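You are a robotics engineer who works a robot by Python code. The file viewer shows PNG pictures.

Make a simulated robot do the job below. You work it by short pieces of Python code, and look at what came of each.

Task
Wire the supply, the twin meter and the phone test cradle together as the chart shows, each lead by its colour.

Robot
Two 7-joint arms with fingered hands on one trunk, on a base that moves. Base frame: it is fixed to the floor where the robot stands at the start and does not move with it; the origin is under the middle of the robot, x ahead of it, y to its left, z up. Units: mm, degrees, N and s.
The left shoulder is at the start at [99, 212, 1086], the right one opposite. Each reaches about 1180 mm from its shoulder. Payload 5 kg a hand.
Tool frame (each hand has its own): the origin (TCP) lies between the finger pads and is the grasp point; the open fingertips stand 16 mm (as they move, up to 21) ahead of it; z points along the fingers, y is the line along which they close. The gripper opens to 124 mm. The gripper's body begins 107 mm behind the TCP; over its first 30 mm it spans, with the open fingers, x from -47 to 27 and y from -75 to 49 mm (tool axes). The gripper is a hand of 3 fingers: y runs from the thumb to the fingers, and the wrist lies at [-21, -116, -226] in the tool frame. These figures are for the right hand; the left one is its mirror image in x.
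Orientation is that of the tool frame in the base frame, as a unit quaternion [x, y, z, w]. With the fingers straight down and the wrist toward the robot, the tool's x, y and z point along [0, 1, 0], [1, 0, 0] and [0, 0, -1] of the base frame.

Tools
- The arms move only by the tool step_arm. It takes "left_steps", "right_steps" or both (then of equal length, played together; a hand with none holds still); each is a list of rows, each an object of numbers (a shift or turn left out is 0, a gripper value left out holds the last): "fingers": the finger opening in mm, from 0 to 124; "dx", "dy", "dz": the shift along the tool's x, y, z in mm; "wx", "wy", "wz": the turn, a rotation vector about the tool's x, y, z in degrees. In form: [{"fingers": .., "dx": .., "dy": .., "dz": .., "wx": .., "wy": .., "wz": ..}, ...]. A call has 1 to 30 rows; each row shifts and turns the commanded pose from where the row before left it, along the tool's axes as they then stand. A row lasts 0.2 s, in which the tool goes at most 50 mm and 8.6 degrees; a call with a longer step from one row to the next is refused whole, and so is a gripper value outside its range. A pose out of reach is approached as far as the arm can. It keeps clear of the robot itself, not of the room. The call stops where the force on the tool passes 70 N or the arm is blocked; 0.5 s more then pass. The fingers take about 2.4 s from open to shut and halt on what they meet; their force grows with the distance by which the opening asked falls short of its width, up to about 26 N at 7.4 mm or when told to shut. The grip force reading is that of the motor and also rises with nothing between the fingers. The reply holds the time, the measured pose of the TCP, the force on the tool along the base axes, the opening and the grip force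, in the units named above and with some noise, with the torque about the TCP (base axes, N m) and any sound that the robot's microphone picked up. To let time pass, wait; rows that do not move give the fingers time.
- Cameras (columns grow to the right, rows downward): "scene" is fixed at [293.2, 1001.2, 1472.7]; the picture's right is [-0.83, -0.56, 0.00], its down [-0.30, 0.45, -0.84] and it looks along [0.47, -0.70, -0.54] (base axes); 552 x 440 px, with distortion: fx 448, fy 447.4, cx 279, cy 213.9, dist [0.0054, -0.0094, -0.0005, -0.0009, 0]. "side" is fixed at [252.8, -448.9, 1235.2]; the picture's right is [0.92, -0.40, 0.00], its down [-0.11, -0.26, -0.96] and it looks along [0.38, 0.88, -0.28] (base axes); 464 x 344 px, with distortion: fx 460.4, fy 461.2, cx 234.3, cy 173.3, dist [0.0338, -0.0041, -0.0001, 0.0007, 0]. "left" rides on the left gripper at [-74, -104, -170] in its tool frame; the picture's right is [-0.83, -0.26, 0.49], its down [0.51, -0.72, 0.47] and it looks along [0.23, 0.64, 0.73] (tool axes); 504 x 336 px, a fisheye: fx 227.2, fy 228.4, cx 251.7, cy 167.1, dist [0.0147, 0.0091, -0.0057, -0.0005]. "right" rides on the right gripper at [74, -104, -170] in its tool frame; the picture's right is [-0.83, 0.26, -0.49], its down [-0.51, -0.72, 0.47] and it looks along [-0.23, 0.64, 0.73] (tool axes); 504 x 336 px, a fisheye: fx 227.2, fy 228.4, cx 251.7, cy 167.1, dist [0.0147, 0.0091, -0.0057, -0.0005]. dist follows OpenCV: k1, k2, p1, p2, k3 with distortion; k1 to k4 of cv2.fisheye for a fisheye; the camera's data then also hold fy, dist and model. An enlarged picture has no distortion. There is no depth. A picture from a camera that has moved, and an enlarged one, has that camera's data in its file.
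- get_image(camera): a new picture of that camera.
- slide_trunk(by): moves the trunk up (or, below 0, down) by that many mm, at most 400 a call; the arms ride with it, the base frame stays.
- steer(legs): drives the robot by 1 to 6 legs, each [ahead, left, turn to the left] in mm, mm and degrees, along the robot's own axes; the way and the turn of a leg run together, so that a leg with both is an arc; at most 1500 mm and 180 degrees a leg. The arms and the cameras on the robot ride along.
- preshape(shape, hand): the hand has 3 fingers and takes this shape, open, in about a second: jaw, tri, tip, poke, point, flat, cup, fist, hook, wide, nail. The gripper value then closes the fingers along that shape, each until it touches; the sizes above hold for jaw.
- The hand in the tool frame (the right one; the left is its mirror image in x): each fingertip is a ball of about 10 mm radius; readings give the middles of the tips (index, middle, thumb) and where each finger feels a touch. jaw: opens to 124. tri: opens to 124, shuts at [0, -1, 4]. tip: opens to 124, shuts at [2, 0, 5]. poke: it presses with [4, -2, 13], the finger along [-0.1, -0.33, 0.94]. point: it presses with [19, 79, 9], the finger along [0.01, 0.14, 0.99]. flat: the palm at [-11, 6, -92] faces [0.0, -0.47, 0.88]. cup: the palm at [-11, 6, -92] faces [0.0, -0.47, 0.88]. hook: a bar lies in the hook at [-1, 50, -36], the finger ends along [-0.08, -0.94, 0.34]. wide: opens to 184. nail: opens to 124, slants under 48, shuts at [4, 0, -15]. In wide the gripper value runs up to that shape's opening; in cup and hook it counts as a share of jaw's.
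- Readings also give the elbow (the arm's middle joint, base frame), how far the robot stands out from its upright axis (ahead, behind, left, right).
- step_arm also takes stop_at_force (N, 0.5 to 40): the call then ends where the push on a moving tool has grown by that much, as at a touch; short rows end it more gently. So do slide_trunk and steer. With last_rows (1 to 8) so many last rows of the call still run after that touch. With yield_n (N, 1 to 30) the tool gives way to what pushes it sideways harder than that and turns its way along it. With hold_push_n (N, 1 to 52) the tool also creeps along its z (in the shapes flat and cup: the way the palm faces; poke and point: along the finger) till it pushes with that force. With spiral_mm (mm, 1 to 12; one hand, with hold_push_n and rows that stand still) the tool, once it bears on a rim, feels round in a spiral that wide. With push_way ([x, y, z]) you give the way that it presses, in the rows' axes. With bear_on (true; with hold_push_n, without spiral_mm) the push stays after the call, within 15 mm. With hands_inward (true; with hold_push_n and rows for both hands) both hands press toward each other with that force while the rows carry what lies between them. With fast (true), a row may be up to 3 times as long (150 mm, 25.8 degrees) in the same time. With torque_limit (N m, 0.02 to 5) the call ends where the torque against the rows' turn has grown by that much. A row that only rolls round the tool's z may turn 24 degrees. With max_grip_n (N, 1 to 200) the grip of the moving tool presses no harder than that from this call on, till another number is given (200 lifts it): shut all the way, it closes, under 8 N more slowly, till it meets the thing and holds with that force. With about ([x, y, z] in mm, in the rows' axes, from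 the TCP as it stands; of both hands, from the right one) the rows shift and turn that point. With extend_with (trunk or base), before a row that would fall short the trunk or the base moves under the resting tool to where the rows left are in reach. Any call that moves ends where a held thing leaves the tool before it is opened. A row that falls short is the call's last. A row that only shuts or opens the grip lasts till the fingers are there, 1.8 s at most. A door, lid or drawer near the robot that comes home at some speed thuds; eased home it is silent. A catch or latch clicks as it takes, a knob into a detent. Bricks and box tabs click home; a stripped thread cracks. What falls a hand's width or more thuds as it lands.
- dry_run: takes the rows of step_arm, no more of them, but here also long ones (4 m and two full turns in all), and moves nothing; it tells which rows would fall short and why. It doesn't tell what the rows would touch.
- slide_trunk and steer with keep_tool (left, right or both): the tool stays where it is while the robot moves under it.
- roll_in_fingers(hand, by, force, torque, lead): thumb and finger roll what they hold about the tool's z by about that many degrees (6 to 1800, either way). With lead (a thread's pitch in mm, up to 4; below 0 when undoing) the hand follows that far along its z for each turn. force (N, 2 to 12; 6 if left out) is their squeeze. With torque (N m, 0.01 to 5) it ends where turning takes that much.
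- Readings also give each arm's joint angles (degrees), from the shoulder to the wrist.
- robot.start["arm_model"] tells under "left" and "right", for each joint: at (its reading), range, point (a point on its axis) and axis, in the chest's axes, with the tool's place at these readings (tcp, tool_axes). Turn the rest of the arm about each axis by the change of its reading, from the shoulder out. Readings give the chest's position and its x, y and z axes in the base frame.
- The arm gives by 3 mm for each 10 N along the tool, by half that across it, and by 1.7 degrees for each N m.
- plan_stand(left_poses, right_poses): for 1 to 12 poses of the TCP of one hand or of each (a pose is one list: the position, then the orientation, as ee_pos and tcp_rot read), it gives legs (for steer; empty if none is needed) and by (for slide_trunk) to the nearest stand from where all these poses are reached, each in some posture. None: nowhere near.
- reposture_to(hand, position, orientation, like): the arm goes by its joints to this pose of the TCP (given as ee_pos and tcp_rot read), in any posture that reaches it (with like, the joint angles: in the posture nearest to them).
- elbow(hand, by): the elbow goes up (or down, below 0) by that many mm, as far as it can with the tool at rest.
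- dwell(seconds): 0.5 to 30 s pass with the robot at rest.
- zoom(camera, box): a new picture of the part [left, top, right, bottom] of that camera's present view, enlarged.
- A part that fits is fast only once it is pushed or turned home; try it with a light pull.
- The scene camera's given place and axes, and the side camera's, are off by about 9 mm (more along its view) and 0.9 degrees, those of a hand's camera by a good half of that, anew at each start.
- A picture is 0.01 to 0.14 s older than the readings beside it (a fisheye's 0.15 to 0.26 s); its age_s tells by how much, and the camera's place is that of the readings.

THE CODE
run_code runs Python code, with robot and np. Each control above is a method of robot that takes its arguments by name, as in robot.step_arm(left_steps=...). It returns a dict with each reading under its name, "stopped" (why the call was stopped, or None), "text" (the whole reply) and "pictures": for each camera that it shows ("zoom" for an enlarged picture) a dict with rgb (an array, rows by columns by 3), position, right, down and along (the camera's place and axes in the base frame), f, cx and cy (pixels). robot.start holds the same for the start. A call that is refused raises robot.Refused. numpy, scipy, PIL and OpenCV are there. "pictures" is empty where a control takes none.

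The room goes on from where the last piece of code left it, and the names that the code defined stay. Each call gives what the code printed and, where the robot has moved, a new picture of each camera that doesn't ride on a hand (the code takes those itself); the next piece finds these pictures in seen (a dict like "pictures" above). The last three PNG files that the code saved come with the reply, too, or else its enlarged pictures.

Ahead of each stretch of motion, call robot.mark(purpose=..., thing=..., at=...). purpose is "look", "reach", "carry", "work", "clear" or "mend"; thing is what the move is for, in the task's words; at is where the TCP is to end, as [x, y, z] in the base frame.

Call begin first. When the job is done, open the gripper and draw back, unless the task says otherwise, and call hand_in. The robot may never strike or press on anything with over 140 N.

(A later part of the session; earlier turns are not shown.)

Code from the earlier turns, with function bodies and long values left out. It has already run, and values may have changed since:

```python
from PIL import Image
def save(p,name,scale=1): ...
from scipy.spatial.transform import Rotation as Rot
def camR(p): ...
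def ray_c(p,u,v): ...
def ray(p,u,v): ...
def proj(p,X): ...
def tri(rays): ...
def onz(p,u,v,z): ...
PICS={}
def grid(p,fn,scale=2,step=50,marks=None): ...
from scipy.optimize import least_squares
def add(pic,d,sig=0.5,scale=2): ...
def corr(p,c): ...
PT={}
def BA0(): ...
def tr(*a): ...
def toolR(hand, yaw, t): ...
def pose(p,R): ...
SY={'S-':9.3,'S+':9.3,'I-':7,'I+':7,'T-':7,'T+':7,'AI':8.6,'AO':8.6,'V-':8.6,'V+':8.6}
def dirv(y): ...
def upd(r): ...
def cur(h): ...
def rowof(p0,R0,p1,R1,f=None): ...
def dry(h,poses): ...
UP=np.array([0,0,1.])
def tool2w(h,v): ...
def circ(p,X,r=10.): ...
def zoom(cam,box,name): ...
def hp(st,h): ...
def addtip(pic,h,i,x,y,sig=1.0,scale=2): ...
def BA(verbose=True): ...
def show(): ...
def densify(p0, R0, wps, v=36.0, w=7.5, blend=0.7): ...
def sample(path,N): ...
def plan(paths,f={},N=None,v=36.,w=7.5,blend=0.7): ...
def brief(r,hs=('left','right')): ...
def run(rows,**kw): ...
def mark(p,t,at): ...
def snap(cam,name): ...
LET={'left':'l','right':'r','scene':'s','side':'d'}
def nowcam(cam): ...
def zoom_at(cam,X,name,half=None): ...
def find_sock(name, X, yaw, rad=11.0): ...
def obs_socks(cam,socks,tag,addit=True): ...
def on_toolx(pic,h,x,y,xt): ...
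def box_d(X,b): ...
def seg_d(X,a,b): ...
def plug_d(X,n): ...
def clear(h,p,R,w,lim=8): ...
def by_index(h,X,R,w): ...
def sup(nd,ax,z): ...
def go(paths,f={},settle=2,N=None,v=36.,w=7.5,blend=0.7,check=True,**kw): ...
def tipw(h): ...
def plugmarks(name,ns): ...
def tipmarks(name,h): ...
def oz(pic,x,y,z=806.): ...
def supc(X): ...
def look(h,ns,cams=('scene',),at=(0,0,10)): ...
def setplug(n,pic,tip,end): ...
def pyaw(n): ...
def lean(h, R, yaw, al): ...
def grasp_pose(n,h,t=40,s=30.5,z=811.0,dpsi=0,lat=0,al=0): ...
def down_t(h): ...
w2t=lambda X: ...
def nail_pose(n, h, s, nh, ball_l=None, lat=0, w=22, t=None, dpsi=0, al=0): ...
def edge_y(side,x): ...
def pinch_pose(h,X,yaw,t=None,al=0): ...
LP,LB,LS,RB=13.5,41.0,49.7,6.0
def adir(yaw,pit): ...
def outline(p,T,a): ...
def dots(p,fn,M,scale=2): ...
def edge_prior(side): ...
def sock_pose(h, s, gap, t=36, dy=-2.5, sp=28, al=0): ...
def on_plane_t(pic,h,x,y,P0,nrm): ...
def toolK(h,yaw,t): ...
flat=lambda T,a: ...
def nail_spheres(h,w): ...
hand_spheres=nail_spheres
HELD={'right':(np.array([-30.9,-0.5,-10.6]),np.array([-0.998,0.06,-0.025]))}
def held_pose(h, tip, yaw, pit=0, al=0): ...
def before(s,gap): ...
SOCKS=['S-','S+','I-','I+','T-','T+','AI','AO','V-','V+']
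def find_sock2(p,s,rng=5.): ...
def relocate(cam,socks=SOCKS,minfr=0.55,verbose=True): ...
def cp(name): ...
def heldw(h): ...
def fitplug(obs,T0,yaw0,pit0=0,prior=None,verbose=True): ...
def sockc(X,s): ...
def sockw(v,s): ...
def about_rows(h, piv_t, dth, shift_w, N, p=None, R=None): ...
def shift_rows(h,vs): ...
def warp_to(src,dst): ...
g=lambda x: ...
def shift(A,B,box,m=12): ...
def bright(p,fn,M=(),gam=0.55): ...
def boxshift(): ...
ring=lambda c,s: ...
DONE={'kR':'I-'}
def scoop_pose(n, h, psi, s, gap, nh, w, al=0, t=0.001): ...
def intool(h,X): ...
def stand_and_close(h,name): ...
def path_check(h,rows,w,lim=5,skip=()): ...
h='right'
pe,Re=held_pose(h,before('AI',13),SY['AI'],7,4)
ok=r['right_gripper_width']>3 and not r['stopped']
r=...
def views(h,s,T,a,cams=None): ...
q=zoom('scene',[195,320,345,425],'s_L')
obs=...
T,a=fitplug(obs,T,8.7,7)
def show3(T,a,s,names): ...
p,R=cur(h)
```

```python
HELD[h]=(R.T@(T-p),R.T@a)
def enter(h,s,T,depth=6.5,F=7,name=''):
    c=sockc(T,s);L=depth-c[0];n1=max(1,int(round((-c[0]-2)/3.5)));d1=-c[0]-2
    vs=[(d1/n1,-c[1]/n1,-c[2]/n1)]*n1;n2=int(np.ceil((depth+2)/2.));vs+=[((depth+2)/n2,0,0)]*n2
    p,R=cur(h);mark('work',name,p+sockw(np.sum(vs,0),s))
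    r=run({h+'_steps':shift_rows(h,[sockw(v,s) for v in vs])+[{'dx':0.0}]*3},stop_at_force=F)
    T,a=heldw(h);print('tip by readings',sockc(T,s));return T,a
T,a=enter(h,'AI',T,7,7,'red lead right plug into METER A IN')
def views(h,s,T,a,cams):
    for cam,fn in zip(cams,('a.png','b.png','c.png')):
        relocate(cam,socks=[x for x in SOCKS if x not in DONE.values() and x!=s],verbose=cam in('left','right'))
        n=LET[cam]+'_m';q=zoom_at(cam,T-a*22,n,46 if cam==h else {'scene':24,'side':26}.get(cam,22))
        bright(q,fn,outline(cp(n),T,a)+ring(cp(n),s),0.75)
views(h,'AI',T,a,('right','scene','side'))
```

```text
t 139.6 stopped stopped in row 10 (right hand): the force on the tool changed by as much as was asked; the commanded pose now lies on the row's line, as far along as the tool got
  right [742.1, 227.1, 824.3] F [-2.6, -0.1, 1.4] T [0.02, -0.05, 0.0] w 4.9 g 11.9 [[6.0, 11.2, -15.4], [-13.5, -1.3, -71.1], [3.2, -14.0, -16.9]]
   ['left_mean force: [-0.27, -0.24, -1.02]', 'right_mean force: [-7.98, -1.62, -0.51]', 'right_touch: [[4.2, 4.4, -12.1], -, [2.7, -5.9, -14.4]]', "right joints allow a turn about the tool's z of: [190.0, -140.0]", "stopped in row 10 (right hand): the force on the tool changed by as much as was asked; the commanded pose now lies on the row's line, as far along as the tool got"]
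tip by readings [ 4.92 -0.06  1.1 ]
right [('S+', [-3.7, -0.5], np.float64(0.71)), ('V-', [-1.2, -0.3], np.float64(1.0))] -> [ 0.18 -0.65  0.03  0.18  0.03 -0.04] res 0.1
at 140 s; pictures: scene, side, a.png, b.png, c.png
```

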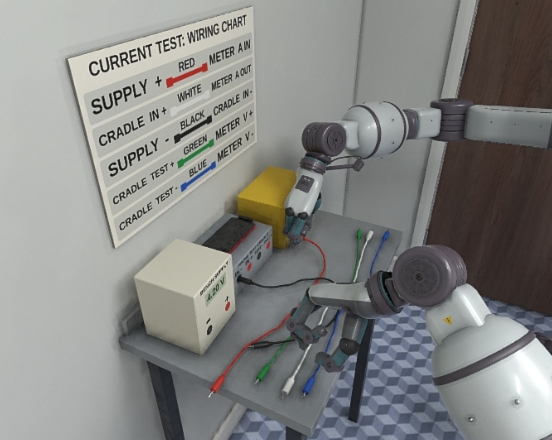

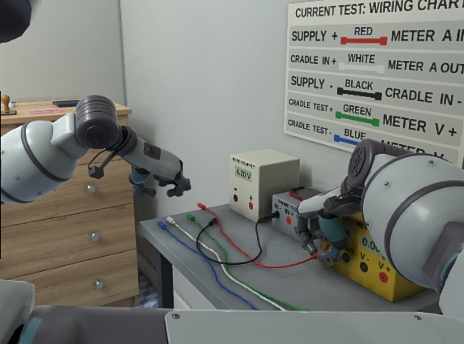

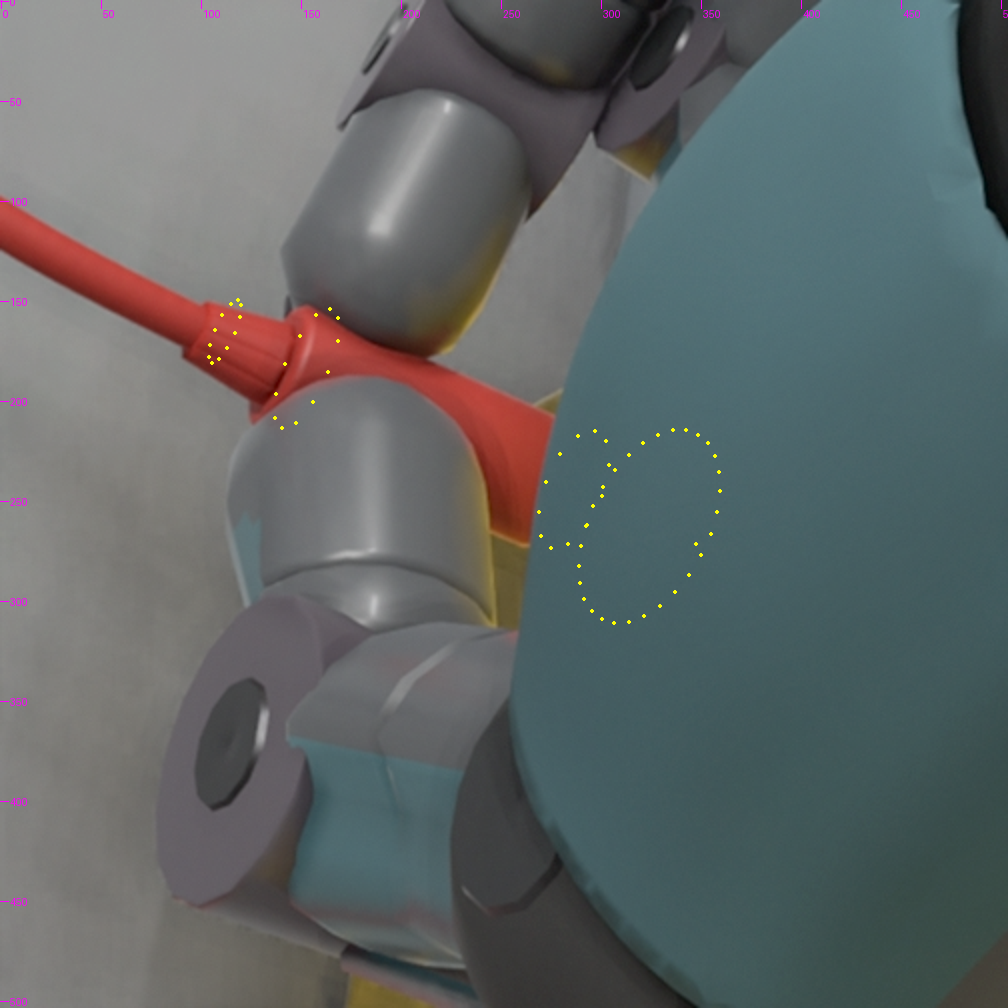

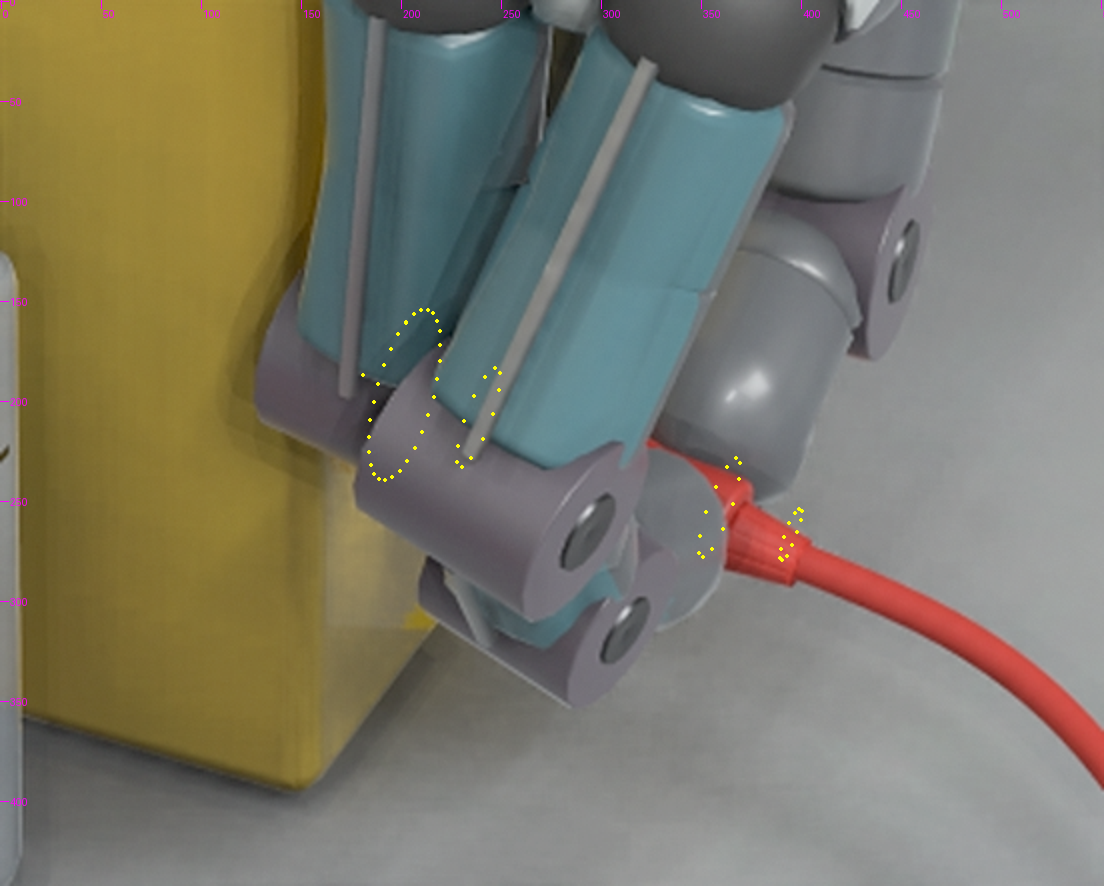

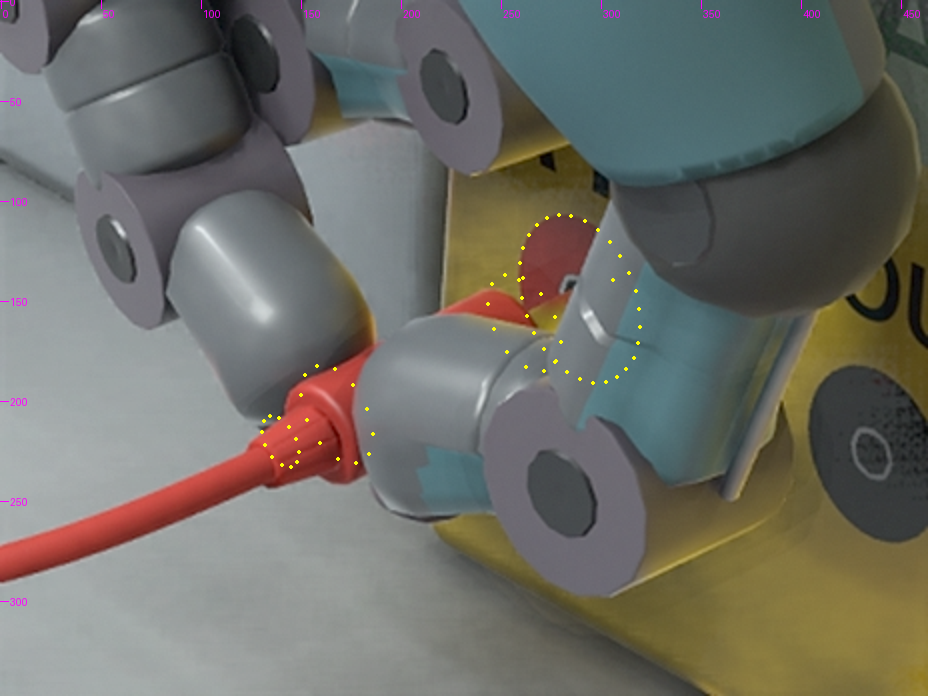

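```python
obs=[('r_m',LS,196,330,0.5),('r_m','b',252,421,.5),('r_m','b',308,307,.5),('r_m','e',425,355,.5),('r_m','e',553,417,.5),('r_m','e',525,545,.5),
('s_m',LS,800,561),('s_m','b',749,486),('s_m','e',660,446),
('d_m',LS,265,463),('d_m','b',297,388),('d_m','b',343,482),('d_m','f',495,290),('d_m','e',370,347),('d_m','e',460,303),('d_m','p',550,304)]
T,a=fitplug(obs,T,8.7,7)
print(sockc(T,'AI'),sockc(T-a*35,'AI'));p,R=cur(h);print(R.T@(T-p),R.T@a)
q=zoom_at('side',PT['AI']-a*4,'d_z',10);bright(q,'a.png',outline(cp('d_z'),T,a)+ring(cp('d_z'),'AI')+[proj(cp('d_z'),PT['AI'])],0.7)
```

```text
tip [770.39 228.77 840.04] yaw 8.1 pitch 8.8 sd [0.18 0.58 0.48 0.84 0.71]
  res r/49.7:[-0.4, -0.6] r/b:[0.6] r/b:[0.1] r/e:[0.8] r/e:[0.4] r/e:[0.2] s/49.7:[0.0, -0.1] s/b:[0.2] s/e:[-0.3] d/49.7:[-0.4, -0.1] d/b:[0.1] d/b:[0.6] d/f:[0.8] d/e:[1.1] d/e:[0.9] d/p:[-1.8]
[ 3.24 -0.36  0.07] [-31.35  -0.    -5.26]
[-29.55   0.23 -13.35] [-1.    0.06 -0.07]
at 140 s; pictures: a.png
```

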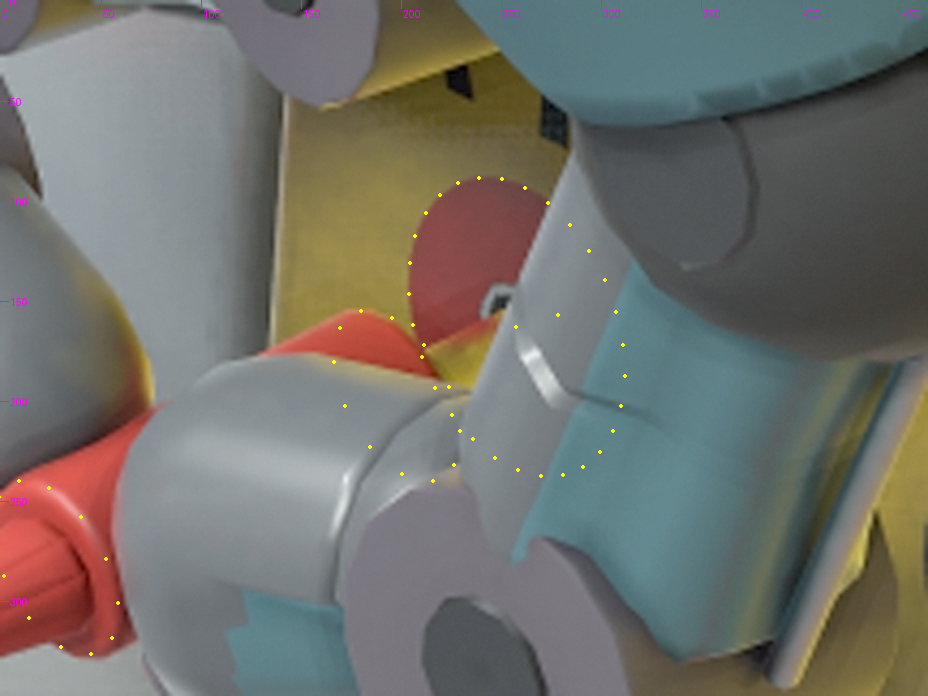

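```python
piv=np.array([4,-1,-11.5])
rows,pe,Re=about_rows(h,piv,16,sockw([7.5,0,3.8],'AI'),7)
mark('work','red lead right plug into METER A IN',pe)
r=run({'right_steps':rows+[{'dx':0.0}]*3},stop_at_force=10,max_grip_n=20)
p2,R2=cur(h);print(sockc(p2+R2@piv,'AI'))
T=PT['AI']+dirv(SY['AI'])*7;a=adir(SY['AI'],4)
views(h,'AI',T,a,('right','scene','side'))
```

```text
t 141.8 stopped None
  right [751.2, 228.1, 826.6] F [-2.5, 2.0, -4.9] T [-0.05, 0.08, 0.04] w 2.7 g 20.0 [[5.1, 11.0, -14.4], [-13.5, -1.3, -71.1], [3.5, -13.9, -16.1]]
   ['left_mean force: [-0.54, 0.11, 0.05]', 'right_mean force: [-4.18, 1.52, -4.64]', 'right_touch: [[2.0, 3.4, -8.2], -, [2.5, -5.6, -12.3]]', "right joints allow a turn about the tool's z of: [130.0, -160.0]"]
[-23.67   0.6   -4.09]
right [('S+', [-5.5, 0.4], np.float64(0.73)), ('V-', [-1.0, 2.3], np.float64(0.99))] -> [-1.28 -0.67 -0.28  0.26  0.04  0.25] res 0.2
at 142 s; pictures: scene, side, a.png, b.png, c.png
```

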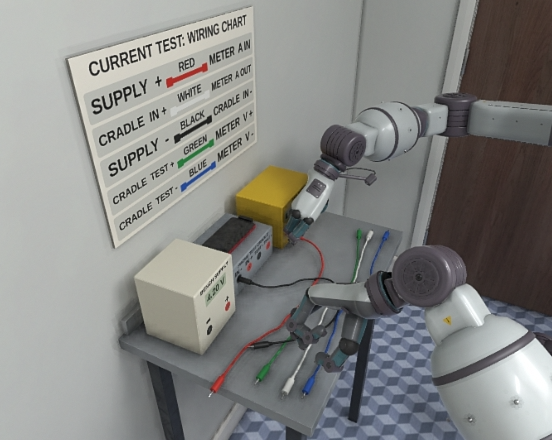

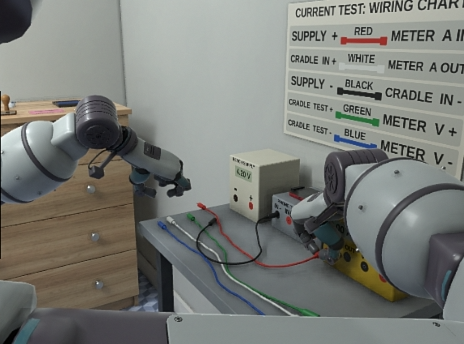

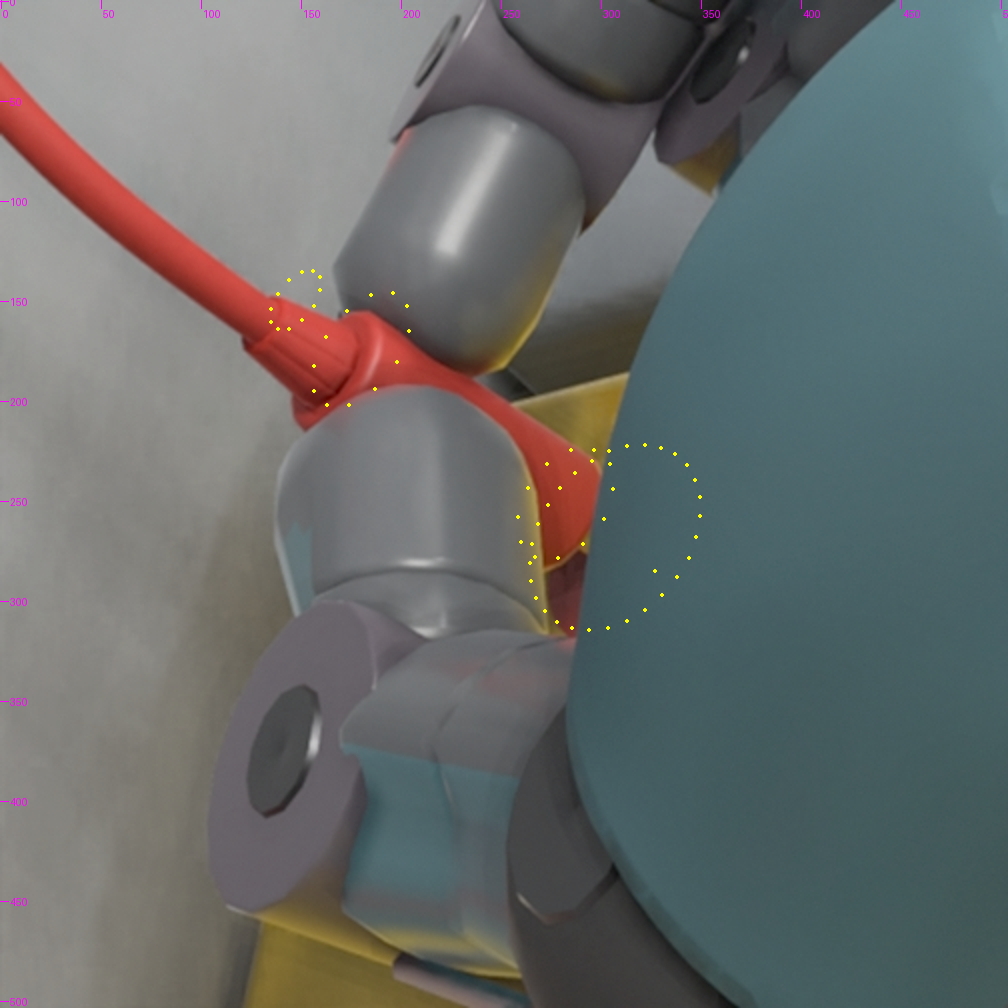

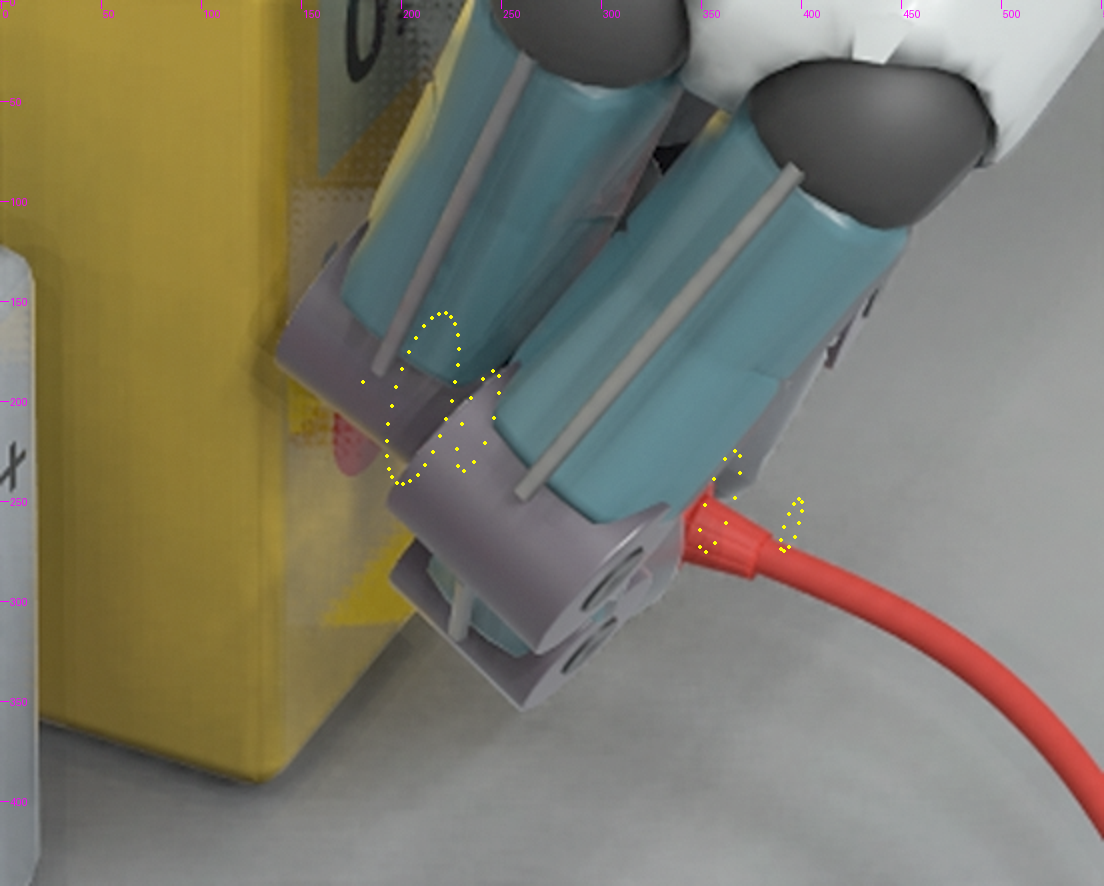

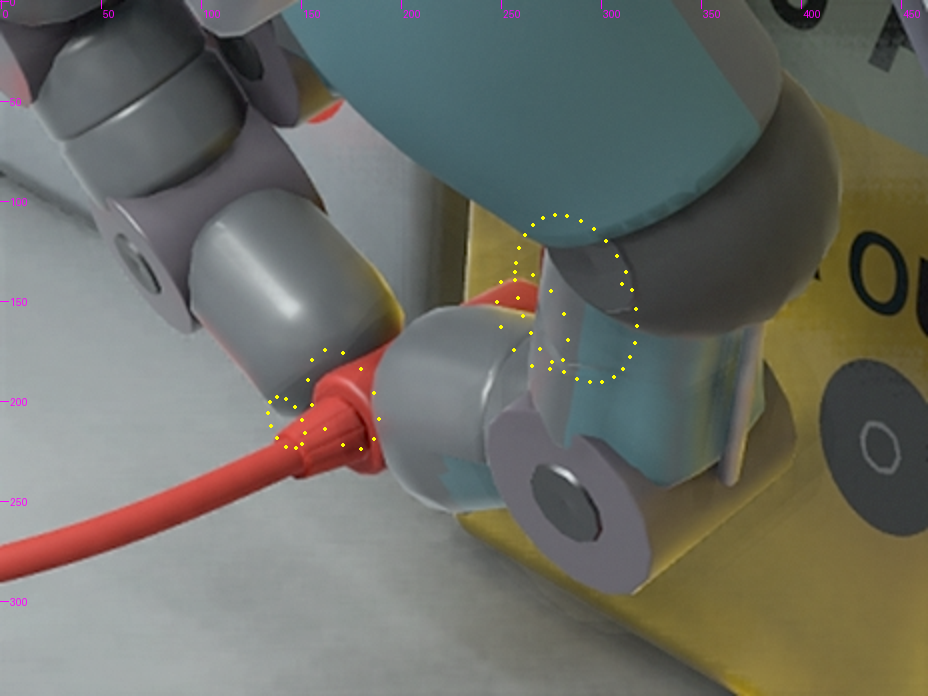

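```python
GROUP={'meter':['AI','AO','V-','V+'],'cradle':['I-','I+','T-','T+'],'supply':['S-','S+']}
PT0={k:v.copy() for k,v in PT.items()};SY0=dict(SY)
def setbox(b,x):
    # x=(along normal, to the left, turn deg) about the middle of the face, from the first place
    G=GROUP[b];M=np.mean([PT0[s] for s in G],0);n=dirv(SY0[G[0]]);Rz=Rot.from_euler('z',x[2],degrees=True).as_matrix()
    for s in G: PT[s]=M+n*x[0]+np.cross(UP,n)*x[1]+Rz@(PT0[s]-M);SY[s]=SY0[s]+x[2]
BX={b:np.zeros(3) for b in GROUP}
def fitbox(b,cams=('scene','side'),x0=None,minfr=0.5,skip=()):
    x=np.array(BX[b] if x0 is None else x0,float);setbox(b,x);ob=[]
    for cam in cams:
        L=LET[cam]
        for s in GROUP[b]:
            if s in skip: continue
            p=zoom_at(cam,PT[s],L+'_loc');c=cp(L+'_loc');res=find_sock2(c,s)
            if res and res[2]>=minfr: ob.append((c,s,res,cam))
    def f(x):
        setbox(b,x);return np.concatenate([(proj(c,PT[s])-r[0])*np.linalg.norm(PT[s]-c['position'])/c['f']/0.2 for c,s,r,_ in ob]+[(x-xx)/5])
    xx=x.copy();so=least_squares(f,x);setbox(b,so.x);BX[b]=so.x
    print(b,so.x,[(cam,s,round(r[2],2)) for c,s,r,cam in ob],'res',so.fun[:-3].round(1))
relocate('scene',socks=['S-','S+','I+','T-','T+']);relocate('side',socks=['S-','S+','I+','T-','T+'])
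fitbox('meter',x0=[2,0,-1.8]);fitbox('meter')
q=zoom('scene',[225,155,345,255],'s_me');dots(q,'a.png',sum([ring(cp('s_me'),s) for s in GROUP['meter']],[]))
q=zoom_at('side',PT['AO'],'d_me',60);dots(q,'b.png',sum([ring(cp('d_me'),s) for s in GROUP['meter']],[]))
```

```text
scene [('S-', [0.4, 0.4], np.float64(1.0)), ('S+', [0.4, 0.2], np.float64(0.98)), ('I+', [0.3, 0.0], np.float64(0.98)), ('T-', [0.3, -0.0], np.float64(0.98)), ('T+', [0.1, -0.1], np.float64(0.97))] -> [ 0.11  0.02 -0.02  0.01 -0.   -0.02] res 0.4
side [('S-', [-0.6, -0.1], np.float64(0.91)), ('S+', [-0.5, -0.1], np.float64(0.92)), ('I+', [0.1, -0.1], np.float64(1.0))] -> [ 0.06 -0.   -0.17  0.01 -0.01  0.  ] res 1.1
meter [ 3.41  0.84 -1.91] [('side', 'AO', np.float64(1.0)), ('side', 'V-', np.float64(1.0))] res [-0. -0.  0.  0.]
meter [ 3.44  0.84 -1.91] [('side', 'AO', np.float64(1.0)), ('side', 'V-', np.float64(1.0)), ('side', 'V+', np.float64(0.5))] res [-0.1 -0.2  0.1  0.1 -0.   0. ]
at 142 s; pictures: a.png, b.png
```

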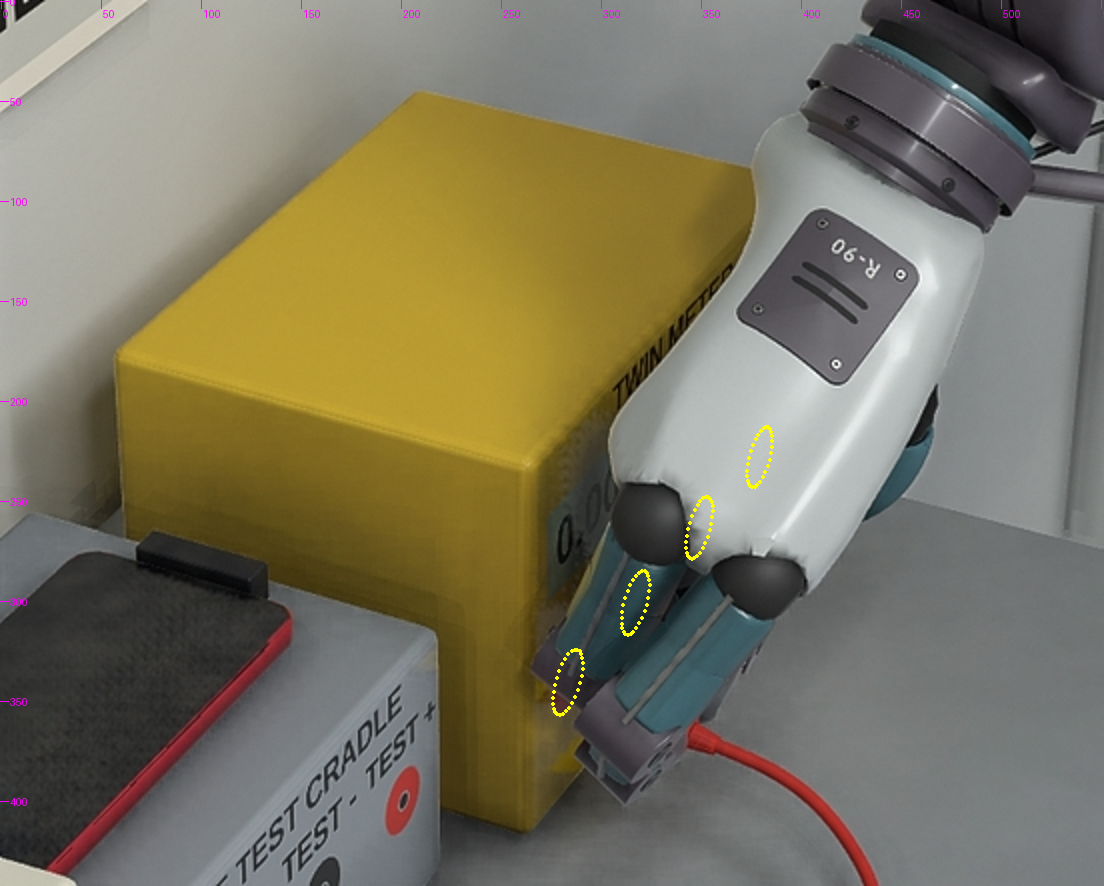

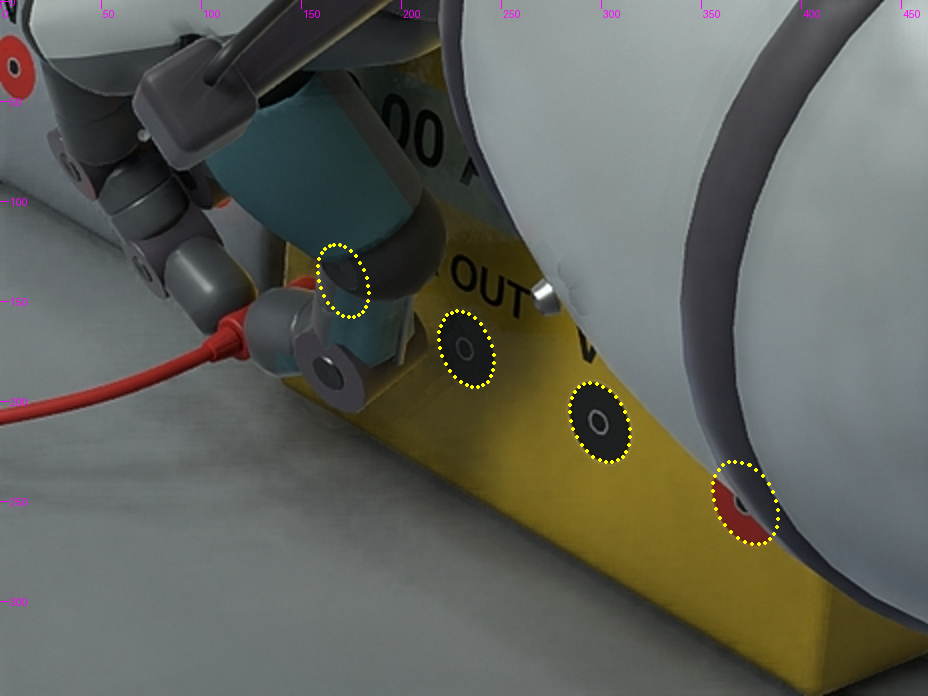

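```python
relocate('right',socks=['S+','V-','V+','AO'])
obs=[('r_m',LS,262,322,0.5),('r_m','b',305,428,.5),('r_m','b',372,312,.5),('r_m','f',552,567,.5),('r_m','e',590,455,.5),('r_m','e',480,378,.5),
('s_m',LS,760,558),
('d_m',LS,293,455),('d_m','b',322,380),('d_m','b',372,472),('d_m','f',520,280),('d_m','e',385,342),('d_m','e',480,295)]
T,a=fitplug(obs,T,7,7)
print(sockc(T,'AI'),sockc(T-a*35,'AI'));p,R=cur(h);print(R.T@(T-p),R.T@a,sockc(p+R@piv,'AI'))
# left hand: steady pose
def spheres_w(h,p,R,w): return [(n,p+R@c,r_) for n,(c,r_) in hand_spheres(h,w).items()]
def hand_gap(pl,Rl,wl,pr,Rr,wr):
    return min((round(np.linalg.norm(X-Y)-r1-r2,1),n1,n2) for n1,X,r1 in spheres_w('left',pl,Rl,wl) for n2,Y,r2 in spheres_w('right',pr,Rr,wr))
for yaw,t,X in ((8,38,(845,205)),(20,38,(845,205)),(0,38,(845,215)),(35,38,(845,205))):
    pl,Rl=pinch_pose('left',[*X,925+10.5],yaw,t,0)
    print(yaw,t,hand_gap(pl,Rl,24,p,R,5),[hand_gap(pl,Rl,24,*held_pose('right',before(s,-3),SY[s],7,al),5)[0] for s,al in (('AO',10),('V-',10),('V+',10))],clear('left',pl,Rl,24,6))
    p0,R0=cur('left');rows=plan({'left':[(p0+[40,-30,110],R0),(pl+[-60,90,70],Rl),(pl+[0,0,12],Rl)]},v=45)
    print('  ',len(rows['left_steps']),robot.dry_run(**rows)['text'][:300])
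```

```text
right [('S+', [-5.5, 0.4], np.float64(0.71)), ('V-', [-1.5, 0.3], np.float64(1.0))] -> [-0.05 -0.83  0.18  0.22 -0.01 -0.03] res 0.1
tip [776.32 231.1  840.76] yaw 8.9 pitch 10.2 sd [0.23 0.78 0.62 0.97 0.81]
  res r/49.7:[0.5, -0.6] r/b:[0.6] r/b:[0.7] r/f:[0.6] r/e:[0.1] r/e:[1.0] s/49.7:[-0.1, -0.3] d/49.7:[-0.8, 0.4] d/b:[0.1] d/b:[0.5] d/f:[-0.2] d/e:[0.9] d/e:[-0.4]
[3.8  0.37 0.78] [-30.62  -0.89  -5.42]
[-28.61   1.63  -4.37] [-0.98  0.07  0.18] [-29.29  -1.18  -4.09]
8 38 (np.float64(26.4), 'palm3', 'body') [np.float64(18.3), np.float64(33.5), np.float64(48.3)] [(-0.4, 'ib', 'meter'), (-0.2, 'inail', 'meter'), (0.7, 'tb', 'meter'), (0.9, 'tnail', 'meter'), (2.3, 'imid', 'meter'), (3.2, 'dip', 'meter'), (4.3, 'tmid', 'meter')]
   16 every row is in reach
left fingertips at the last pose, as now bent (base frame): [[848.0, 182.0, 948.0], [833.0, 207.0, 992.0], [842.0, 226.0, 951.0]]
20 38 (np.float64(23.8), 'palm3', 'body') [np.float64(18.5), np.float64(37.5), np.float64(55.3)] [(-0.4, 'ib', 'meter'), (-0.2, 'inail', 'meter'), (0.7, 'tb', 'meter'), (0.9, 'tnail', 'meter'), (2.3, 'imid', 'meter'), (3.2, 'dip', 'meter'), (4.3, 'tmid', 'meter')]
   15 every row is in reach
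left fingertips at the last pose, as now bent (base frame): [[852.0, 183.0, 948.0], [832.0, 205.0, 992.0], [838.0, 225.0, 950.0]]
0 38 (np.float64(23.4), 'mcp', 'body') [np.float64(26.4), np.float64(31.1), np.float64(47.8)] [(-0.4, 'ib', 'meter'), (-0.2, 'inail', 'meter'), (0.7, 'tb', 'meter'), (0.9, 'tnail', 'meter'), (2.3, 'imid', 'meter'), (3.2, 'dip', 'meter'), (4.3, 'tmid', 'meter')]
   17 every row is in reach
left fingertips at the last pose, as now bent (base frame): [[845.0, 192.0, 948.0], [833.0, 219.0, 992.0], [845.0, 236.0, 951.0]]
35 38 (np.float64(18.6), 'cam', 'body') [np.float64(26.0), np.float64(44.8), np.float64(58.0)] [(-0.4, 'ib', 'meter'), (-0.2, 'inail', 'meter'), (0.7, 'tb', 'meter'), (0.9, 'tnail', 'meter'), (2.3, 'imid', 'meter'), (3.2, 'dip', 'meter'), (4.3, 'tmid', 'meter')]
   15 every row is in reach
left fingertips at the last pose, as now bent (base frame): [[857.0, 186.0, 948.0], [832.0, 201.0, 992.0], [832.0, 222.0, 950.0]]
at 142 s; pictures: scene, side, 647_zoom.png, 648_zoom.png, 649_zoom.png
```

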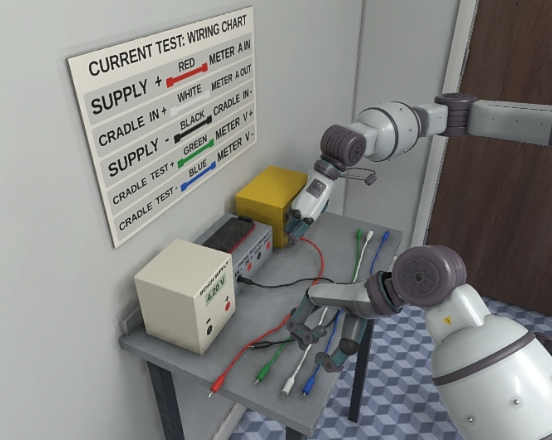

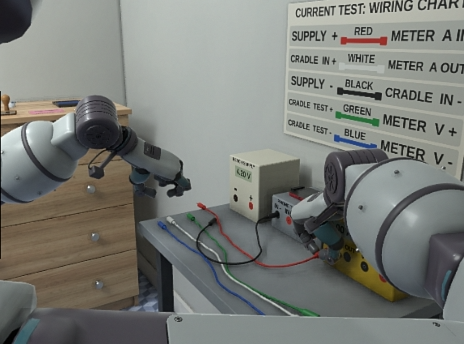

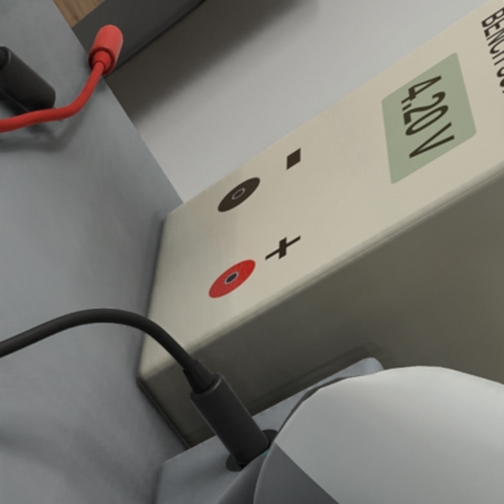

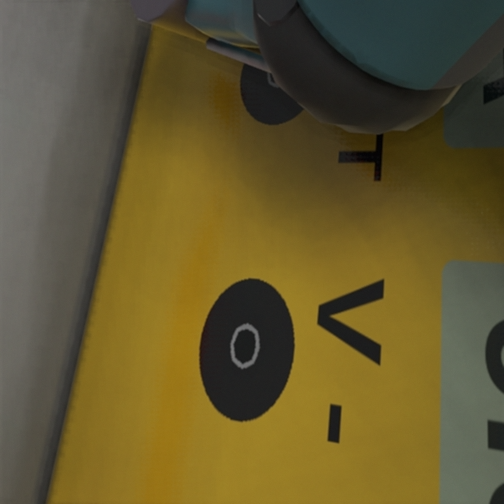

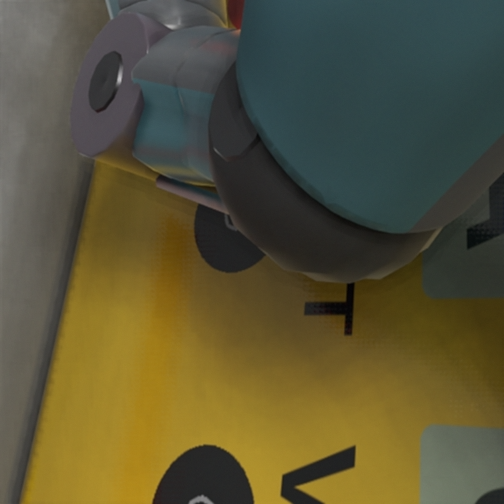

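```python
pl,Rl=pinch_pose('left',[850,216,925+10.5],6,38,0)
p0,R0=cur('left')
wps=[(p0+[35,-30,105],R0),(pl+[-70,90,65],Rl),(pl+[0,0,6],Rl,18)]
rows=plan({'left':wps},v=45);path_check('left',rows,24,25)
mark('reach','twin meter: steady it',pl)
r=go({'left':wps},v=45,settle=1)
r=run({'left_steps':[{'dx':0.0}]*6},hold_push_n=18,push_way=down_t('left'),bear_on=True)
print(r['text'])
q=robot.get_image(camera='left')['pictures']['left'];Image.fromarray(q['rgb']).resize((1008,672),Image.LANCZOS).save('a.png')
```

```text
row 16 [840. 246. 951.] [(24.5, 'ib', 'meter'), (24.7, 'inail', 'meter')]
  row 17 [850. 234. 943.] [(16.3, 'ib', 'meter'), (16.5, 'inail', 'meter'), (17.3, 'tb', 'meter'), (17.6, 'tnail', 'meter'), (18.9, 'imid', 'meter'), (19.9, 'dip', 'meter'), (21.4, 'tmid', 'meter')]
  row 18 [859. 222. 935.] [(8.8, 'ib', 'meter'), (9.0, 'inail', 'meter'), (9.9, 'tb', 'meter'), (10.1, 'tnail', 'meter'), (11.5, 'imid', 'meter'), (12.4, 'dip', 'meter'), (13.4, 'tmid', 'meter'), (16.6, 'tip', 'meter')]
  row 19 [863. 217. 932.] [(5.6, 'ib', 'meter'), (5.8, 'inail', 'meter'), (6.7, 'tb', 'meter'), (6.9, 'tnail', 'meter'), (8.3, 'imid', 'meter'), (9.2, 'dip', 'meter'), (10.3, 'tmid', 'meter'), (12.8, 'tip', 'meter')]
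t 146.4 stopped None
  left [863.4, 214.7, 933.8] F [-0.6, 0.7, -0.3] T [0.0, 0.02, -0.01] w 24.0 g 0.1 [[-5.4, 21.9, -14.6], [13.2, -5.6, -56.8], [-3.3, -21.5, -17.3]]
   ['right_touch: [[3.2, 3.5, -9.2], -, [3.3, -5.9, -11.1]]', "left joints allow a turn about the tool's z of: [150.0, -20.0]"]
t 148.1 stopped None
  left [865.1, 214.2, 926.4] F [4.2, 0.3, 18.0] T [-0.23, 0.17, 0.1] w 21.6 g 0.1 [[-5.3, 19.4, -14.7], [13.8, -4.5, -56.7], [-2.2, -20.5, -17.2]]
   ['left_mean force: [4.24, -0.29, 12.04]', 'left_still pressing with: 18', 'left_touch: [[-10.0, 13.9, -6.1], -, [-9.5, -15.3, -5.0]]', 'right_mean force: [-0.48, -2.17, -1.16]', 'right_touch: [[12.1, 0.9, -10.0], -, [4.1, -8.3, -10.5]]', "left joints allow a turn about the tool's z of: [150.0, -20.0]"]
t: 148.1
left_ee_pos: [865.1, 214.2, 926.4]
left_tcp_rot: [0.944, 0.053, 0.326, -0.013]
left_force: [4.2, 0.3, 18.0]
left_mean force: [4.24, -0.29, 12.04]
left_still pressing with: 18
left_wrist_torque: [-0.23, 0.17, 0.1]
left_gripper_width: 21.6
left_finger_force: 0.1
left_shape: nail
left_fingertips: [[-5.3, 19.4, -14.7], [13.8, -4.5, -56.7], [-2.2, -20.5, -17.2]]
left_touch: [[-10.0, 13.9, -6.1], -, [-9.5, -15.3, -5.0]]
left_joint angles: [-20.8, 130.0, 46.9, 100.7, 120.3, -19.9, -66.4]
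left_elbow: [387.7, 560.6, 1248.3]
right_ee_pos: [754.0, 226.6, 829.7]
right_tcp_rot: [-0.038, 0.982, 0.047, 0.178]
right_force: [2.0, -3.5, 0.2]
right_mean force: [-0.48, -2.17, -1.16]
right_wrist_torque: [-0.01, 0.04, -0.14]
right_gripper_width: 1.1
right_finger_force: 20.0
right_shape: nail
right_fingertips: [[13.4, 7.7, -14.8], [-13.5, -1.3, -71.1], [3.2, -15.1, -14.5]]
right_touch: [[12.1, 0.9, -10.0], -, [4.1, -8.3, -10.5]]
right_joint angles: [116.2, 18.1, -83.7, 93.8, 78.3, -48.1, -25.7]
right_elbow: [558.5, -325.8, 1015.7]
left joints allow a turn about the tool's z of: [150.0, -20.0]
trunk travel left (down, up): [-276.0, 288.0]
robot x, y, heading: [0.1, 0.8, -0.1]
stands out: [879.0, 297.0, 657.0, 402.0]
chest position: [80.4, -1.3, 1101.1]
chest axes: [[0.8098, 0.0004, -0.5867], [0.0, 1.0, 0.0008], [0.5867, -0.0006, 0.8098]]
at 148 s; pictures: scene, side, a.png
```

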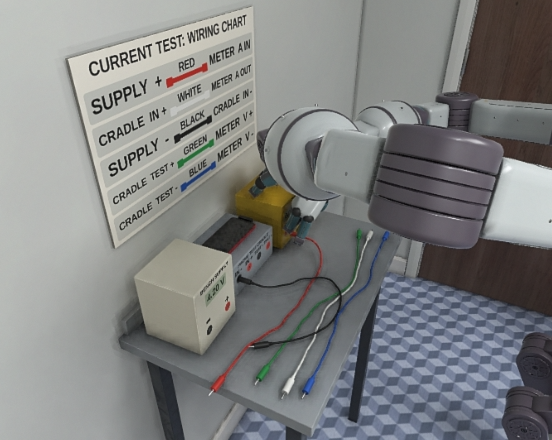

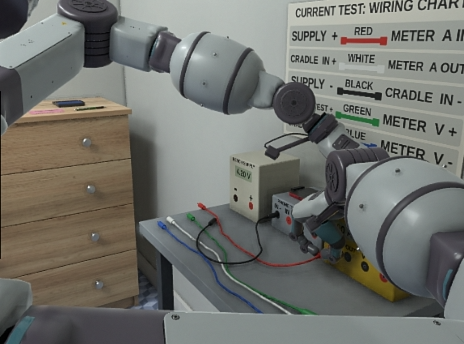

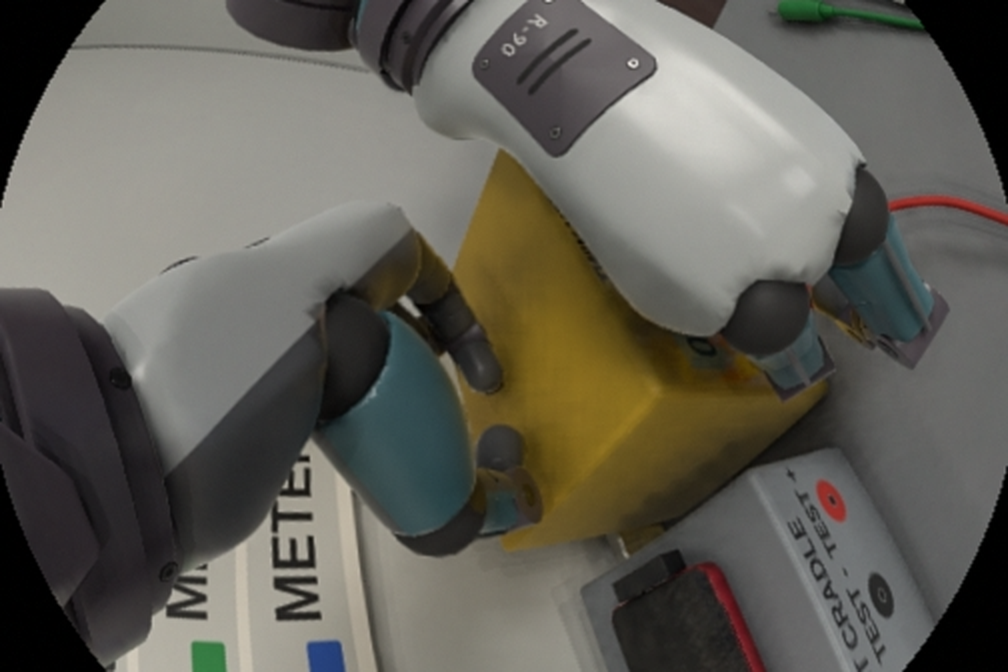

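```python
h='right'
relocate('scene',socks=['S-','S+','I+','T-','T+'],verbose=False);relocate('side',socks=['S-','S+','I+','T-','T+'],verbose=False)
fitbox('meter')
views(h,'AI',T,a,('right','scene','side'))
```

```text
meter [ 4.39  0.45 -2.27] [('side', 'AO', np.float64(0.94)), ('side', 'V-', np.float64(1.0)), ('side', 'V+', np.float64(0.54))] res [-0.1 -0.2  0.1  0.1 -0.   0.1]
right [('S-', [-5.0, -0.2], np.float64(0.66)), ('S+', [-4.0, -0.3], np.float64(0.78)), ('T-', [-2.4, 0.3], np.float64(0.72)), ('V-', [-1.4, 0.9], np.float64(1.0))] -> [-0.4  -0.52  0.37  0.23  0.06  0.1 ] res 0.6
at 148 s; pictures: a.png, b.png, c.png
```

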